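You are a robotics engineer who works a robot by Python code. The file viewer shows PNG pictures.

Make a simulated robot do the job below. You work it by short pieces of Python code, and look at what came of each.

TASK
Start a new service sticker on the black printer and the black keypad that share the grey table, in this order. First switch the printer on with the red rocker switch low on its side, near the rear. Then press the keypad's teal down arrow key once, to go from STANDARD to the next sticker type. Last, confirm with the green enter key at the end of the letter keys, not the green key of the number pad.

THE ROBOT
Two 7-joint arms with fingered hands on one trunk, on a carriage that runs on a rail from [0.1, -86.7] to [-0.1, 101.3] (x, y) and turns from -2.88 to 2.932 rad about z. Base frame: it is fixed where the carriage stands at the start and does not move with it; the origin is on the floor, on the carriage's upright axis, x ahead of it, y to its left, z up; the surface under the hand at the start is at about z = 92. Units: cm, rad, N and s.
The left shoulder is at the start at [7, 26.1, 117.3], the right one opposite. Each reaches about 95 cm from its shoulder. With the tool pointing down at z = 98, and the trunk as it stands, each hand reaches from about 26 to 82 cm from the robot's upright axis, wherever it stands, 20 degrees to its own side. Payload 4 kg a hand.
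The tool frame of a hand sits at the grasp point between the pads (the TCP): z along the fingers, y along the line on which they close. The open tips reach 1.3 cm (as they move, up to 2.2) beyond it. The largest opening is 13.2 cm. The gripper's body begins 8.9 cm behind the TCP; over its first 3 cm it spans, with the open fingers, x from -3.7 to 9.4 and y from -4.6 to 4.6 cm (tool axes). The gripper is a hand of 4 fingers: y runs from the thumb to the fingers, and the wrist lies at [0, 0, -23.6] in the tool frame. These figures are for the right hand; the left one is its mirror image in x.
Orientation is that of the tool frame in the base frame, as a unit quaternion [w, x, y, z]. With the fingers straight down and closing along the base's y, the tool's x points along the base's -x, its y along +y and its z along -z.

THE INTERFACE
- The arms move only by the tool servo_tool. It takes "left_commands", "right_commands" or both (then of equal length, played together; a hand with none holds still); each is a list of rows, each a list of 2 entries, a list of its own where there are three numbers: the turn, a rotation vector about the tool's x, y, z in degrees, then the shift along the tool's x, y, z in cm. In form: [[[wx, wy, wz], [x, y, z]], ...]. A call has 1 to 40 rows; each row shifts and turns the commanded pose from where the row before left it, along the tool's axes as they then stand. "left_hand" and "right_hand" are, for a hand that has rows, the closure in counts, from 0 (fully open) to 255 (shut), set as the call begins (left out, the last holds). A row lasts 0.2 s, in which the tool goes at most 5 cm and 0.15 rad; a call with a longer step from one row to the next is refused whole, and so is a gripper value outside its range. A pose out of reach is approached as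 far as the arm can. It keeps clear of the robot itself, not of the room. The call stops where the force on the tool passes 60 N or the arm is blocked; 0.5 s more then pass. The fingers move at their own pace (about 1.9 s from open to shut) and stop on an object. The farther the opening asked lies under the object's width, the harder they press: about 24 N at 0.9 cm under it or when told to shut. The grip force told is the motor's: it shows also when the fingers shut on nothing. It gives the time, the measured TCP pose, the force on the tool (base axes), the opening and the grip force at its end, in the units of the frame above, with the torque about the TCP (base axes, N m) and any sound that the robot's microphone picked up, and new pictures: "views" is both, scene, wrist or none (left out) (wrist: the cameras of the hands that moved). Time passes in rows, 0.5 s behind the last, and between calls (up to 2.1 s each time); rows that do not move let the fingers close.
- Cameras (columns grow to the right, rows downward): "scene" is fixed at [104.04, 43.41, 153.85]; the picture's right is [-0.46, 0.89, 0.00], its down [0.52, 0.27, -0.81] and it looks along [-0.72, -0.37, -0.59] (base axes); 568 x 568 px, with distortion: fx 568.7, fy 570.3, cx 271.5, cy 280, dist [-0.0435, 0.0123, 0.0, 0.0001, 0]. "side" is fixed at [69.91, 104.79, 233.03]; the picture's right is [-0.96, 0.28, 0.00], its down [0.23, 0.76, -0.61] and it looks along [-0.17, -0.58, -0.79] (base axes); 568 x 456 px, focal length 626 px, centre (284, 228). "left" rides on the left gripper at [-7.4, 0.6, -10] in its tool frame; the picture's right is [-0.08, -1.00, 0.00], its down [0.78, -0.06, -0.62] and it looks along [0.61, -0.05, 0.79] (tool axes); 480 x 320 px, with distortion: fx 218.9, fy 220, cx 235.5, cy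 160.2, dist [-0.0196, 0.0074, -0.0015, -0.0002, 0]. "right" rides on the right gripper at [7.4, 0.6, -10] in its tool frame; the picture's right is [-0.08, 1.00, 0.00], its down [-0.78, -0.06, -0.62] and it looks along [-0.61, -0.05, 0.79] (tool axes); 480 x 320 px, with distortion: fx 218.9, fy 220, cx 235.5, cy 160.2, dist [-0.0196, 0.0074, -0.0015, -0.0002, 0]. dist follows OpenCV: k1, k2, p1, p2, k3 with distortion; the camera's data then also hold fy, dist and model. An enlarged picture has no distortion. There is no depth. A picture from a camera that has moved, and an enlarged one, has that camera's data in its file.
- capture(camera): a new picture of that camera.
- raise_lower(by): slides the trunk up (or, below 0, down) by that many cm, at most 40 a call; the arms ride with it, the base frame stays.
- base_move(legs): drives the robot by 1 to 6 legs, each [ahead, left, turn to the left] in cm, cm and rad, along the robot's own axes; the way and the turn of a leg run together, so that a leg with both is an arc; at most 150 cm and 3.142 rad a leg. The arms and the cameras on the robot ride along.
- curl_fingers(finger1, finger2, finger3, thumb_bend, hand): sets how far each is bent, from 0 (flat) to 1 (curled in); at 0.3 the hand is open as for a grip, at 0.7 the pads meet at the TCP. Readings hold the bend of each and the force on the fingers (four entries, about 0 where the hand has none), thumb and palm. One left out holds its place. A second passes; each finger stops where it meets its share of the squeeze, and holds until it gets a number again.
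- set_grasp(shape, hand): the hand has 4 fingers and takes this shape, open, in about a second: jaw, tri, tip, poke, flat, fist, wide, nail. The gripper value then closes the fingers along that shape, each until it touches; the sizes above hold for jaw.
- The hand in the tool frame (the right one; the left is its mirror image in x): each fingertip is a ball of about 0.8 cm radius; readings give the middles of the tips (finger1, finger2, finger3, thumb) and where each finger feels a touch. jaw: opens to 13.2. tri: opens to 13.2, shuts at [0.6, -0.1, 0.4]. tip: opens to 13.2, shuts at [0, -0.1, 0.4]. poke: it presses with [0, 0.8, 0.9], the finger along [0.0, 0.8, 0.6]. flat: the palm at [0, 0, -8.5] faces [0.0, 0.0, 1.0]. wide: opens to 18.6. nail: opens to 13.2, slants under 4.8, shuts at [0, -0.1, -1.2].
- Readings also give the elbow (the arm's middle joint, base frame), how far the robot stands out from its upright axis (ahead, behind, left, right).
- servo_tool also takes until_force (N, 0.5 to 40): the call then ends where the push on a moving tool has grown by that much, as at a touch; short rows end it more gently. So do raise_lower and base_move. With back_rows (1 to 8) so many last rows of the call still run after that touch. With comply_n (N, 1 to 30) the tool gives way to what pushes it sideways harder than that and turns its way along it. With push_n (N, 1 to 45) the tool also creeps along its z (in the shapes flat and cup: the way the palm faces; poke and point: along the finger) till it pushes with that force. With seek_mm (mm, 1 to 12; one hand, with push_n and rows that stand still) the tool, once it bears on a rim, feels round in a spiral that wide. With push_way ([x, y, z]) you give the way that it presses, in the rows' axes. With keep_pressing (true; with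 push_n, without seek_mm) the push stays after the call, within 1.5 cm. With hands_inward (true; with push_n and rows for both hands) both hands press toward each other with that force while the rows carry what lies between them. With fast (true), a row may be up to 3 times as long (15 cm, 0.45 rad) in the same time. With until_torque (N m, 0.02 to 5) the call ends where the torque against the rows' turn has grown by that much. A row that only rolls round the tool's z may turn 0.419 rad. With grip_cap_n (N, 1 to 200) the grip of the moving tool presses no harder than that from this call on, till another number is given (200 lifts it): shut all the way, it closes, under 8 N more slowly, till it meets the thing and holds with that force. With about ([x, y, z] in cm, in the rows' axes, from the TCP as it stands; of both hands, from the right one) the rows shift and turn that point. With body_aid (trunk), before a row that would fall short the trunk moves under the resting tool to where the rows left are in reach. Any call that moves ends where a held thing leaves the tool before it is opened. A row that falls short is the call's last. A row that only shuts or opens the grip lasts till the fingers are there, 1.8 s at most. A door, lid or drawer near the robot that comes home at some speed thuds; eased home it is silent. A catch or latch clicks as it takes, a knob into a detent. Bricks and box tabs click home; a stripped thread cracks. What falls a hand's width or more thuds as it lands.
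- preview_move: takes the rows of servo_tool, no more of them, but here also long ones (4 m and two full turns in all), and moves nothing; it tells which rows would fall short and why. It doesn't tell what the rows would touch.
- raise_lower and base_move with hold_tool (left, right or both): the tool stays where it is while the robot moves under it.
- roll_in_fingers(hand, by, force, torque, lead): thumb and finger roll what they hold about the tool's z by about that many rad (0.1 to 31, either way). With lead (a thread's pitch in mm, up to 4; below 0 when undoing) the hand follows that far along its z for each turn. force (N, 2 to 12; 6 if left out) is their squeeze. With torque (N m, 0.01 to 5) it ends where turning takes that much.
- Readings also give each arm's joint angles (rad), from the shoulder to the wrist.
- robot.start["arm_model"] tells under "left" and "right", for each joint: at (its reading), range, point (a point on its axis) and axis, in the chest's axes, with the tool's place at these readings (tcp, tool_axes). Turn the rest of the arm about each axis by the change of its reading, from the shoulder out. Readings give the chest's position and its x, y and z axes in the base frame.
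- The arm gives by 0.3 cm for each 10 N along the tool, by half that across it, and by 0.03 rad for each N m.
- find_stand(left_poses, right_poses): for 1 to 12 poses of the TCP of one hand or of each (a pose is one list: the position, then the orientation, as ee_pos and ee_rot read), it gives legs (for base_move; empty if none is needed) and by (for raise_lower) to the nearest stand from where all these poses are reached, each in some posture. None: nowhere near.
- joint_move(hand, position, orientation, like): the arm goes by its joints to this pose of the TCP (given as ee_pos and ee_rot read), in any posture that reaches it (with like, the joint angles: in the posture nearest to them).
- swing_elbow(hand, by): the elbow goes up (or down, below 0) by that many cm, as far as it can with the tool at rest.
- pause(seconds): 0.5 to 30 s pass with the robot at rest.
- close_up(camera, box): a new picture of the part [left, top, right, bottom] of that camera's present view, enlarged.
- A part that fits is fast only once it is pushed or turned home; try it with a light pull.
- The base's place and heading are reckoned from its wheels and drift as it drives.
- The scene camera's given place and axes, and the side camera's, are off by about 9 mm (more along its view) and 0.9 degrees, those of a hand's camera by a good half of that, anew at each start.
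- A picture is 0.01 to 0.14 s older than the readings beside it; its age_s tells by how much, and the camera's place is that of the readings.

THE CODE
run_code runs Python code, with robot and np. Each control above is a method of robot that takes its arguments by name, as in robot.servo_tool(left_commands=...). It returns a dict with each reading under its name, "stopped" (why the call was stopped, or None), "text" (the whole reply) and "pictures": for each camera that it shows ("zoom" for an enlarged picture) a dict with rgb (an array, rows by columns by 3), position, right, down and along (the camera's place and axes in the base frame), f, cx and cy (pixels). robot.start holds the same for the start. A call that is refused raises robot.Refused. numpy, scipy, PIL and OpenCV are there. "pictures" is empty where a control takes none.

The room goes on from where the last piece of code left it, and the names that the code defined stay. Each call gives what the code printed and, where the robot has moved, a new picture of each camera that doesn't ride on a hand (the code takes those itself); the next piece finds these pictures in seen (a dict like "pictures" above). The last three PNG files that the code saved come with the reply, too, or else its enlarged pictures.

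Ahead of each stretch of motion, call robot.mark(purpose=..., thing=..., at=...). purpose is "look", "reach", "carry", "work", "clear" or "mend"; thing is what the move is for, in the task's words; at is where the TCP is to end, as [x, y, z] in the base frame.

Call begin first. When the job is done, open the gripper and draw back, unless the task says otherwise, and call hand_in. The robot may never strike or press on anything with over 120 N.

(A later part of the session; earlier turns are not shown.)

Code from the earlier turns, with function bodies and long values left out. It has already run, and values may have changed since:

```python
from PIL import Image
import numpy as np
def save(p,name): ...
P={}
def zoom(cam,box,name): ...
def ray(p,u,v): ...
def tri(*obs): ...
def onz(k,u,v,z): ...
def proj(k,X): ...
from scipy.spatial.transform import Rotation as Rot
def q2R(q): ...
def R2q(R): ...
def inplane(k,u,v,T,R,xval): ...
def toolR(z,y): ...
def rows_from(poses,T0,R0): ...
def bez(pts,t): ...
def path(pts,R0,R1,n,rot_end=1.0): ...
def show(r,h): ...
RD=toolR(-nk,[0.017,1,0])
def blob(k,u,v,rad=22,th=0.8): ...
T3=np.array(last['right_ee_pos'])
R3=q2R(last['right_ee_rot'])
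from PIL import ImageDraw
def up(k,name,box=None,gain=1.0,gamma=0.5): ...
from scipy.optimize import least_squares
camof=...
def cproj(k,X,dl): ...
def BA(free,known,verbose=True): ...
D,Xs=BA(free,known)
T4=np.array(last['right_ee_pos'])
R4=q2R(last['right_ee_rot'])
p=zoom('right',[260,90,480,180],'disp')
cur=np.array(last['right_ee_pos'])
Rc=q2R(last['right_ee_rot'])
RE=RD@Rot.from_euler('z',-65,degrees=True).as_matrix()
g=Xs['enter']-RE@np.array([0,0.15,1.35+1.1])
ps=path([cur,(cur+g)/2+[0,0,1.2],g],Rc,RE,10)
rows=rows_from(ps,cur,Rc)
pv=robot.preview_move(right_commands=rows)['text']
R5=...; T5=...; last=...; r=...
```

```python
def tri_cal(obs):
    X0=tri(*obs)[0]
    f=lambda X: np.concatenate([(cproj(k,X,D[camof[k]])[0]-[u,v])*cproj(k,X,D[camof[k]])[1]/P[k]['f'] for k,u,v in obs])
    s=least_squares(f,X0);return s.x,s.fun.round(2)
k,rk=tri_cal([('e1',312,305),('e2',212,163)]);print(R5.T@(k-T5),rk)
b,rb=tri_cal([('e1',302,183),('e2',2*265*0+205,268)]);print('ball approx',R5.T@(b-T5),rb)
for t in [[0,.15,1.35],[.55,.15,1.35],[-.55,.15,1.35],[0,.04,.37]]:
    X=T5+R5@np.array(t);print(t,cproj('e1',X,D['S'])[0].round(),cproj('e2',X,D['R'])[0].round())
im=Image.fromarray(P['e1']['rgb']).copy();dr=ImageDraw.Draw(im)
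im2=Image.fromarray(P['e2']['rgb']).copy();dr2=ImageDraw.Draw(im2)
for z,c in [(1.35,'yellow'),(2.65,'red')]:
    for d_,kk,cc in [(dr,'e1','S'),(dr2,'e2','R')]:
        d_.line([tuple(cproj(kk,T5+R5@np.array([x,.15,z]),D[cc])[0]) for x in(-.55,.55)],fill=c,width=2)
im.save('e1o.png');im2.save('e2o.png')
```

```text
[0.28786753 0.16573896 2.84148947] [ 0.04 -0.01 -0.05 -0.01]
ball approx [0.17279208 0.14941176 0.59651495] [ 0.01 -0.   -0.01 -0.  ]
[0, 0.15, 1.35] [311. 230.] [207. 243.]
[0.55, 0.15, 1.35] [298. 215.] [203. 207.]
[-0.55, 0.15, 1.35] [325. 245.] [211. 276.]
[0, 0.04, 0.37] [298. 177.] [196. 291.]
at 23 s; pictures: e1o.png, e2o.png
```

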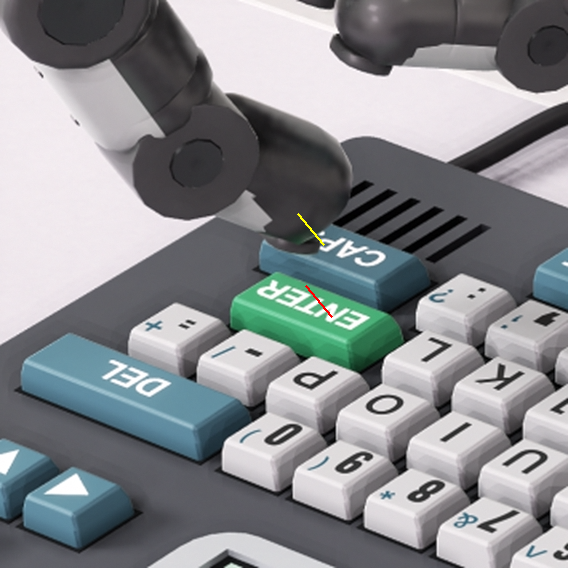

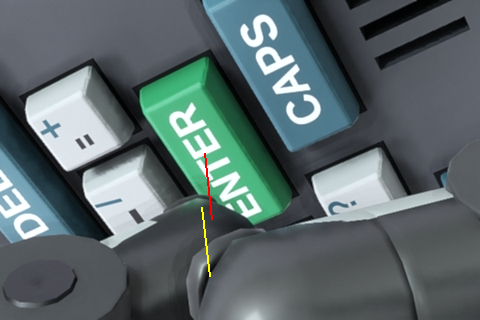

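```python
rows=[[[0,0,0],[0.15,0.04,0.45]],[[0,0,0],[0.05,0.01,0.3]]]+[[[0,0,0],[0,0,0.15]]]*9+[[[0,0,0],[0,0,-1.3]],[[0,0,0],[0,0,-1.7]]]
robot.mark(purpose='work',thing='green enter key',at=[float(v) for v in T5+R5@np.array([0.2,0.05,1.6])])
r=robot.servo_tool(right_commands=rows,until_force=3.5,back_rows=2,views='wrist'); last=r
print(r['text'])
P['R6']=r['pictures']['right']; save(P['R6'],'R6.png')
p=zoom('scene',[20,250,210,380],'kp7'); 
p=zoom('scene',[55,280,135,360],'disp'); Image.fromarray(p['rgb'][::-1,::-1]).save('disp.png')
```

```text
time_s: 25.9
left_ee_pos: [54.43, 44.08, 108.96]
left_ee_rot: [0.364, 0.606, 0.606, -0.364]
left_wrist_force: [0.2, -0.2, -0.1]
left_torque: [-0.02, 0.0, -0.01]
left_gripper_width: 0.0
left_finger_force: 0.0
left_shape: poke
left_bend: [0.81, 0.81, 0.81, 0.34]
left_finger forces: [0.0, 0.0, 0.0, 0.0, 0.0, 0.0]
left_fingertips: [[-2.24, 1.05, -3.35], [0.04, 1.18, -3.26], [2.29, 1.17, -3.33], [0.05, -0.04, 0.47]]
left_joint angles: [0.883, 0.967, -0.286, 1.044, -1.107, 1.981, -2.962]
left_elbow: [26.1, 56.24, 105.45]
right_ee_pos: [48.11, -22.31, 99.29]
right_ee_rot: [0.053, -0.528, 0.847, -0.032]
right_wrist_force: [-0.3, 0.2, -0.8]
right_torque: [-0.03, 0.01, 0.04]
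right_gripper_width: 0.02
right_finger_force: 0.1
right_shape: poke
right_bend: [0.81, 0.81, 0.81, 0.35]
right_finger forces: [0.0, 0.0, 0.0, 0.0, 0.1, 0.0]
right_fingertips: [[2.3, 1.11, -3.32], [0.02, 1.08, -3.36], [-2.3, 1.06, -3.23], [0.02, 0.02, 0.27]]
right_joint angles: [1.726, 0.89, -1.58, 1.965, -1.545, 1.576, 1.532]
right_elbow: [32.38, -53.07, 120.67]
right joints allow a turn about the tool's z of: [1.396, -4.538]
a touch in row 10; it went on from row 12
trunk travel left (down, up): [-64.7, 29.3]
robot x, y, heading: [-0.13, -0.0, 0.0]
stands out: [61.6, 21.9, 122.3, 107.7]
chest position: [-0.03, 0.06, 116.91]
chest axes: [[1.0, 0.0, 0.0], [0.0, 1.0, -0.0001], [0.0, 0.0001, 1.0]]
heard: click
at 26 s; pictures: scene, side, R6.png, kp7.png, disp.png
```

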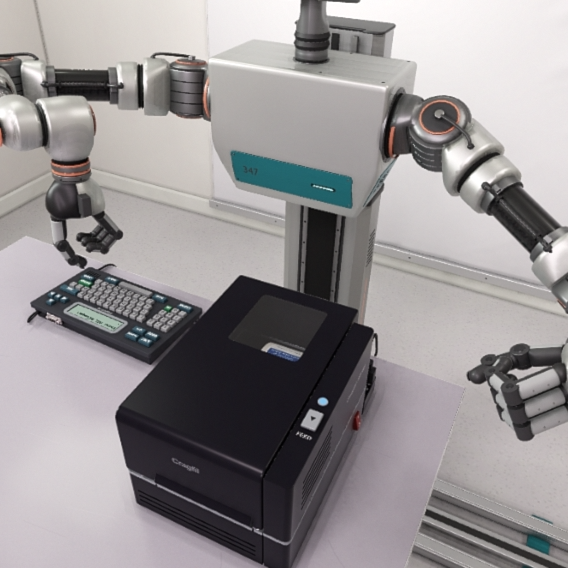

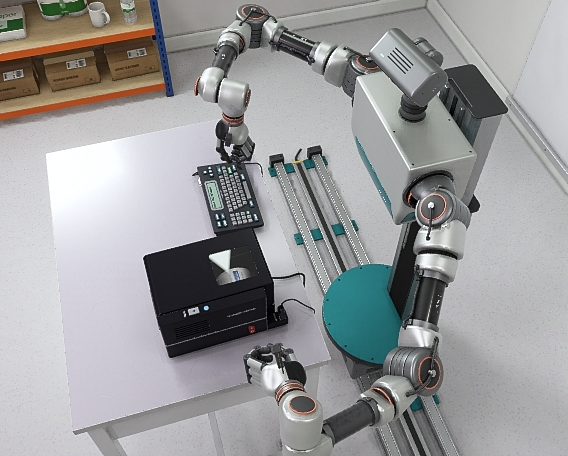

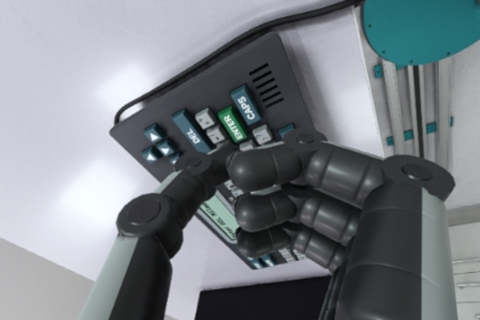

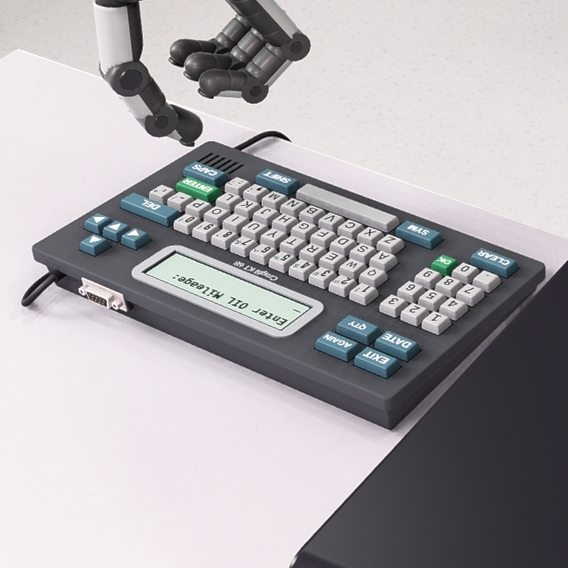

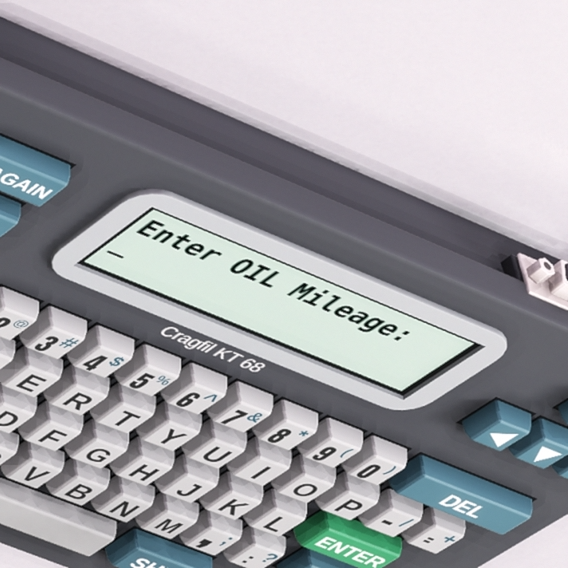

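```python
cur=np.array(last['right_ee_pos']);Rc=q2R(last['right_ee_rot'])
g=cur+[0,-1,13]
rows=rows_from(path([cur,g],Rc,Rc,6),cur,Rc)
pv=robot.preview_move(right_commands=rows)['text'];print(pv)
if pv.startswith('every row'):
    robot.mark(purpose='clear',thing='black keypad',at=[float(v) for v in g])
    r=robot.servo_tool(right_commands=rows); show(r,'right')
    r=robot.set_grasp(shape='jaw',hand='right')
    robot.mark(purpose='clear',thing='black printer',at=[float(v) for v in r['left_ee_pos']])
    r=robot.set_grasp(shape='jaw',hand='left'); print(r['text'])
    zoom('scene',[20,250,210,380],'kp8'); zoom('scene',[290,365,390,465],'s9');
```

```text
every row is in reach
right fingertips at the last pose, as now bent (base frame): [[45.8, -24.9, 115.3], [46.8, -22.9, 115.4], [47.8, -20.8, 115.5], [48.2, -23.3, 111.9]]
None
right_ee_pos: [48.16, -23.34, 112.17]
right_ee_rot: [0.049, -0.528, 0.847, -0.03]
right_wrist_force: [-0.2, -0.2, -0.2]
right_fingertips: [[2.3, 1.11, -3.32], [0.02, 1.08, -3.36], [-2.3, 1.06, -3.23], [0.02, 0.02, 0.27]]
right_joint angles: [1.929, 0.855, -1.485, 1.824, -1.346, 1.787, 1.456]
right_elbow: [32.12, -52.19, 126.39]
chest position: [-0.08, -0.02, 116.74]
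time_s: 29.3
left_ee_pos: [54.43, 44.07, 108.96]
left_ee_rot: [0.364, 0.606, 0.606, -0.364]
left_wrist_force: [0.4, 0.5, 1.1]
left_torque: [-0.01, -0.02, 0.0]
left_gripper_width: 12.98
left_finger_force: 0.1
left_shape: jaw
left_bend: [0.33, 0.32, 0.33, 0.3]
left_finger forces: [0.1, 0.1, 0.0, 0.0, 0.1, 0.0]
left_fingertips: [[-2.19, 7.0, 0.6], [0.0, 6.94, 0.57], [2.21, 6.88, 0.57], [-0.04, -7.24, 0.47]]
left_joint angles: [0.89, 0.967, -0.286, 1.042, -1.105, 1.984, -2.957]
left_elbow: [25.85, 56.35, 105.31]
right_ee_pos: [48.16, -23.35, 112.16]
right_ee_rot: [0.049, -0.528, 0.847, -0.03]
right_wrist_force: [-0.8, 0.7, -0.7]
right_torque: [-0.02, 0.01, 0.02]
right_gripper_width: 13.1
right_finger_force: 0.0
right_shape: jaw
right_bend: [0.3, 0.3, 0.3, 0.3]
right_finger forces: [0.1, 0.0, 0.1, 0.1, 0.0, 0.0]
right_fingertips: [[2.22, 7.32, 0.48], [0.02, 7.26, 0.56], [-2.28, 7.39, 0.48], [-0.08, -7.59, 0.31]]
right_joint angles: [1.929, 0.855, -1.485, 1.824, -1.346, 1.787, 1.456]
right_elbow: [32.12, -52.19, 126.39]
trunk travel left (down, up): [-64.7, 29.3]
robot x, y, heading: [-0.13, -0.0, 0.0]
stands out: [62.4, 21.8, 122.3, 107.7]
chest position: [-0.07, -0.01, 116.74]
chest axes: [[1.0, 0.0, 0.0], [0.0, 1.0, 0.0], [0.0, 0.0, 1.0]]
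at 29 s; pictures: scene, side, kp8.png, s9.png
```

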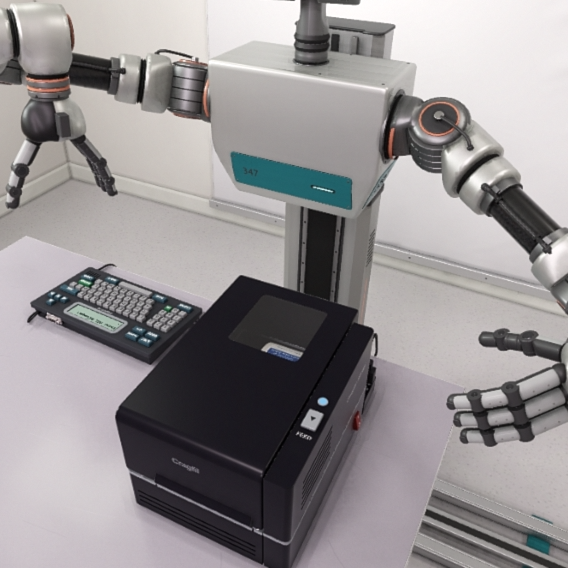

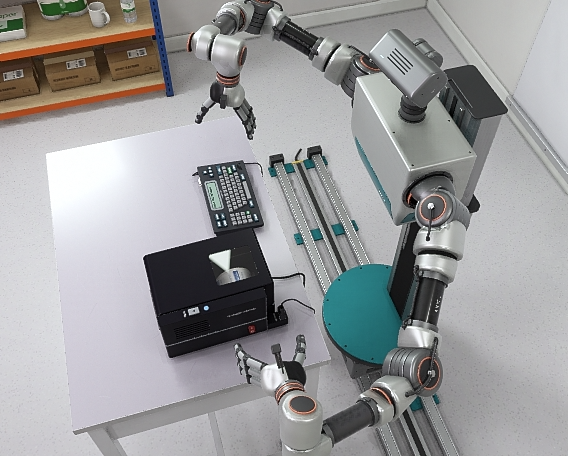

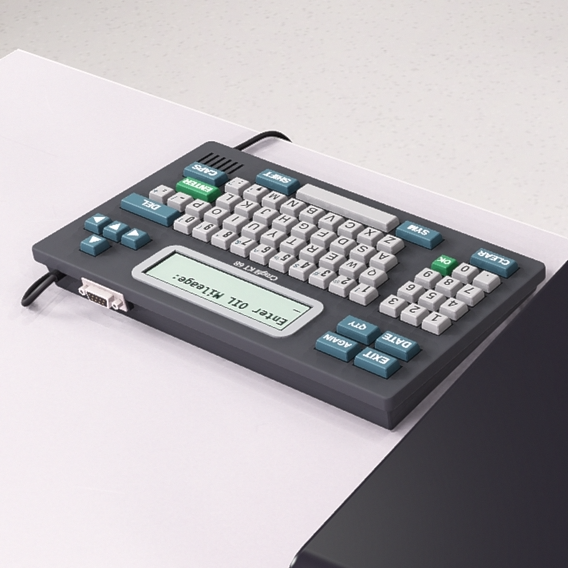

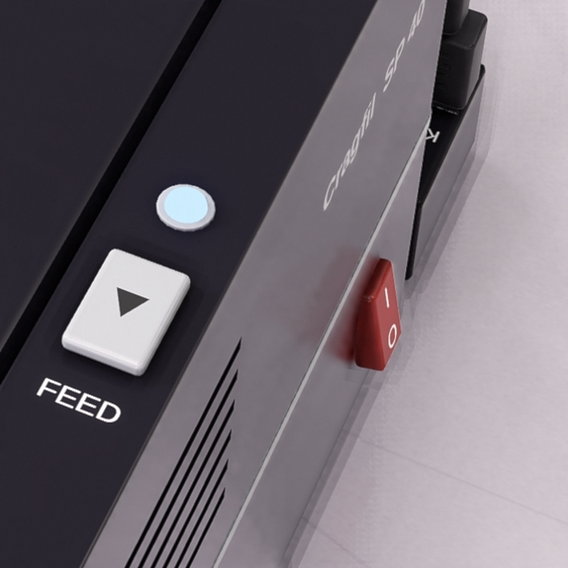

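Request:
hand_in()

```text
Handed in.
```

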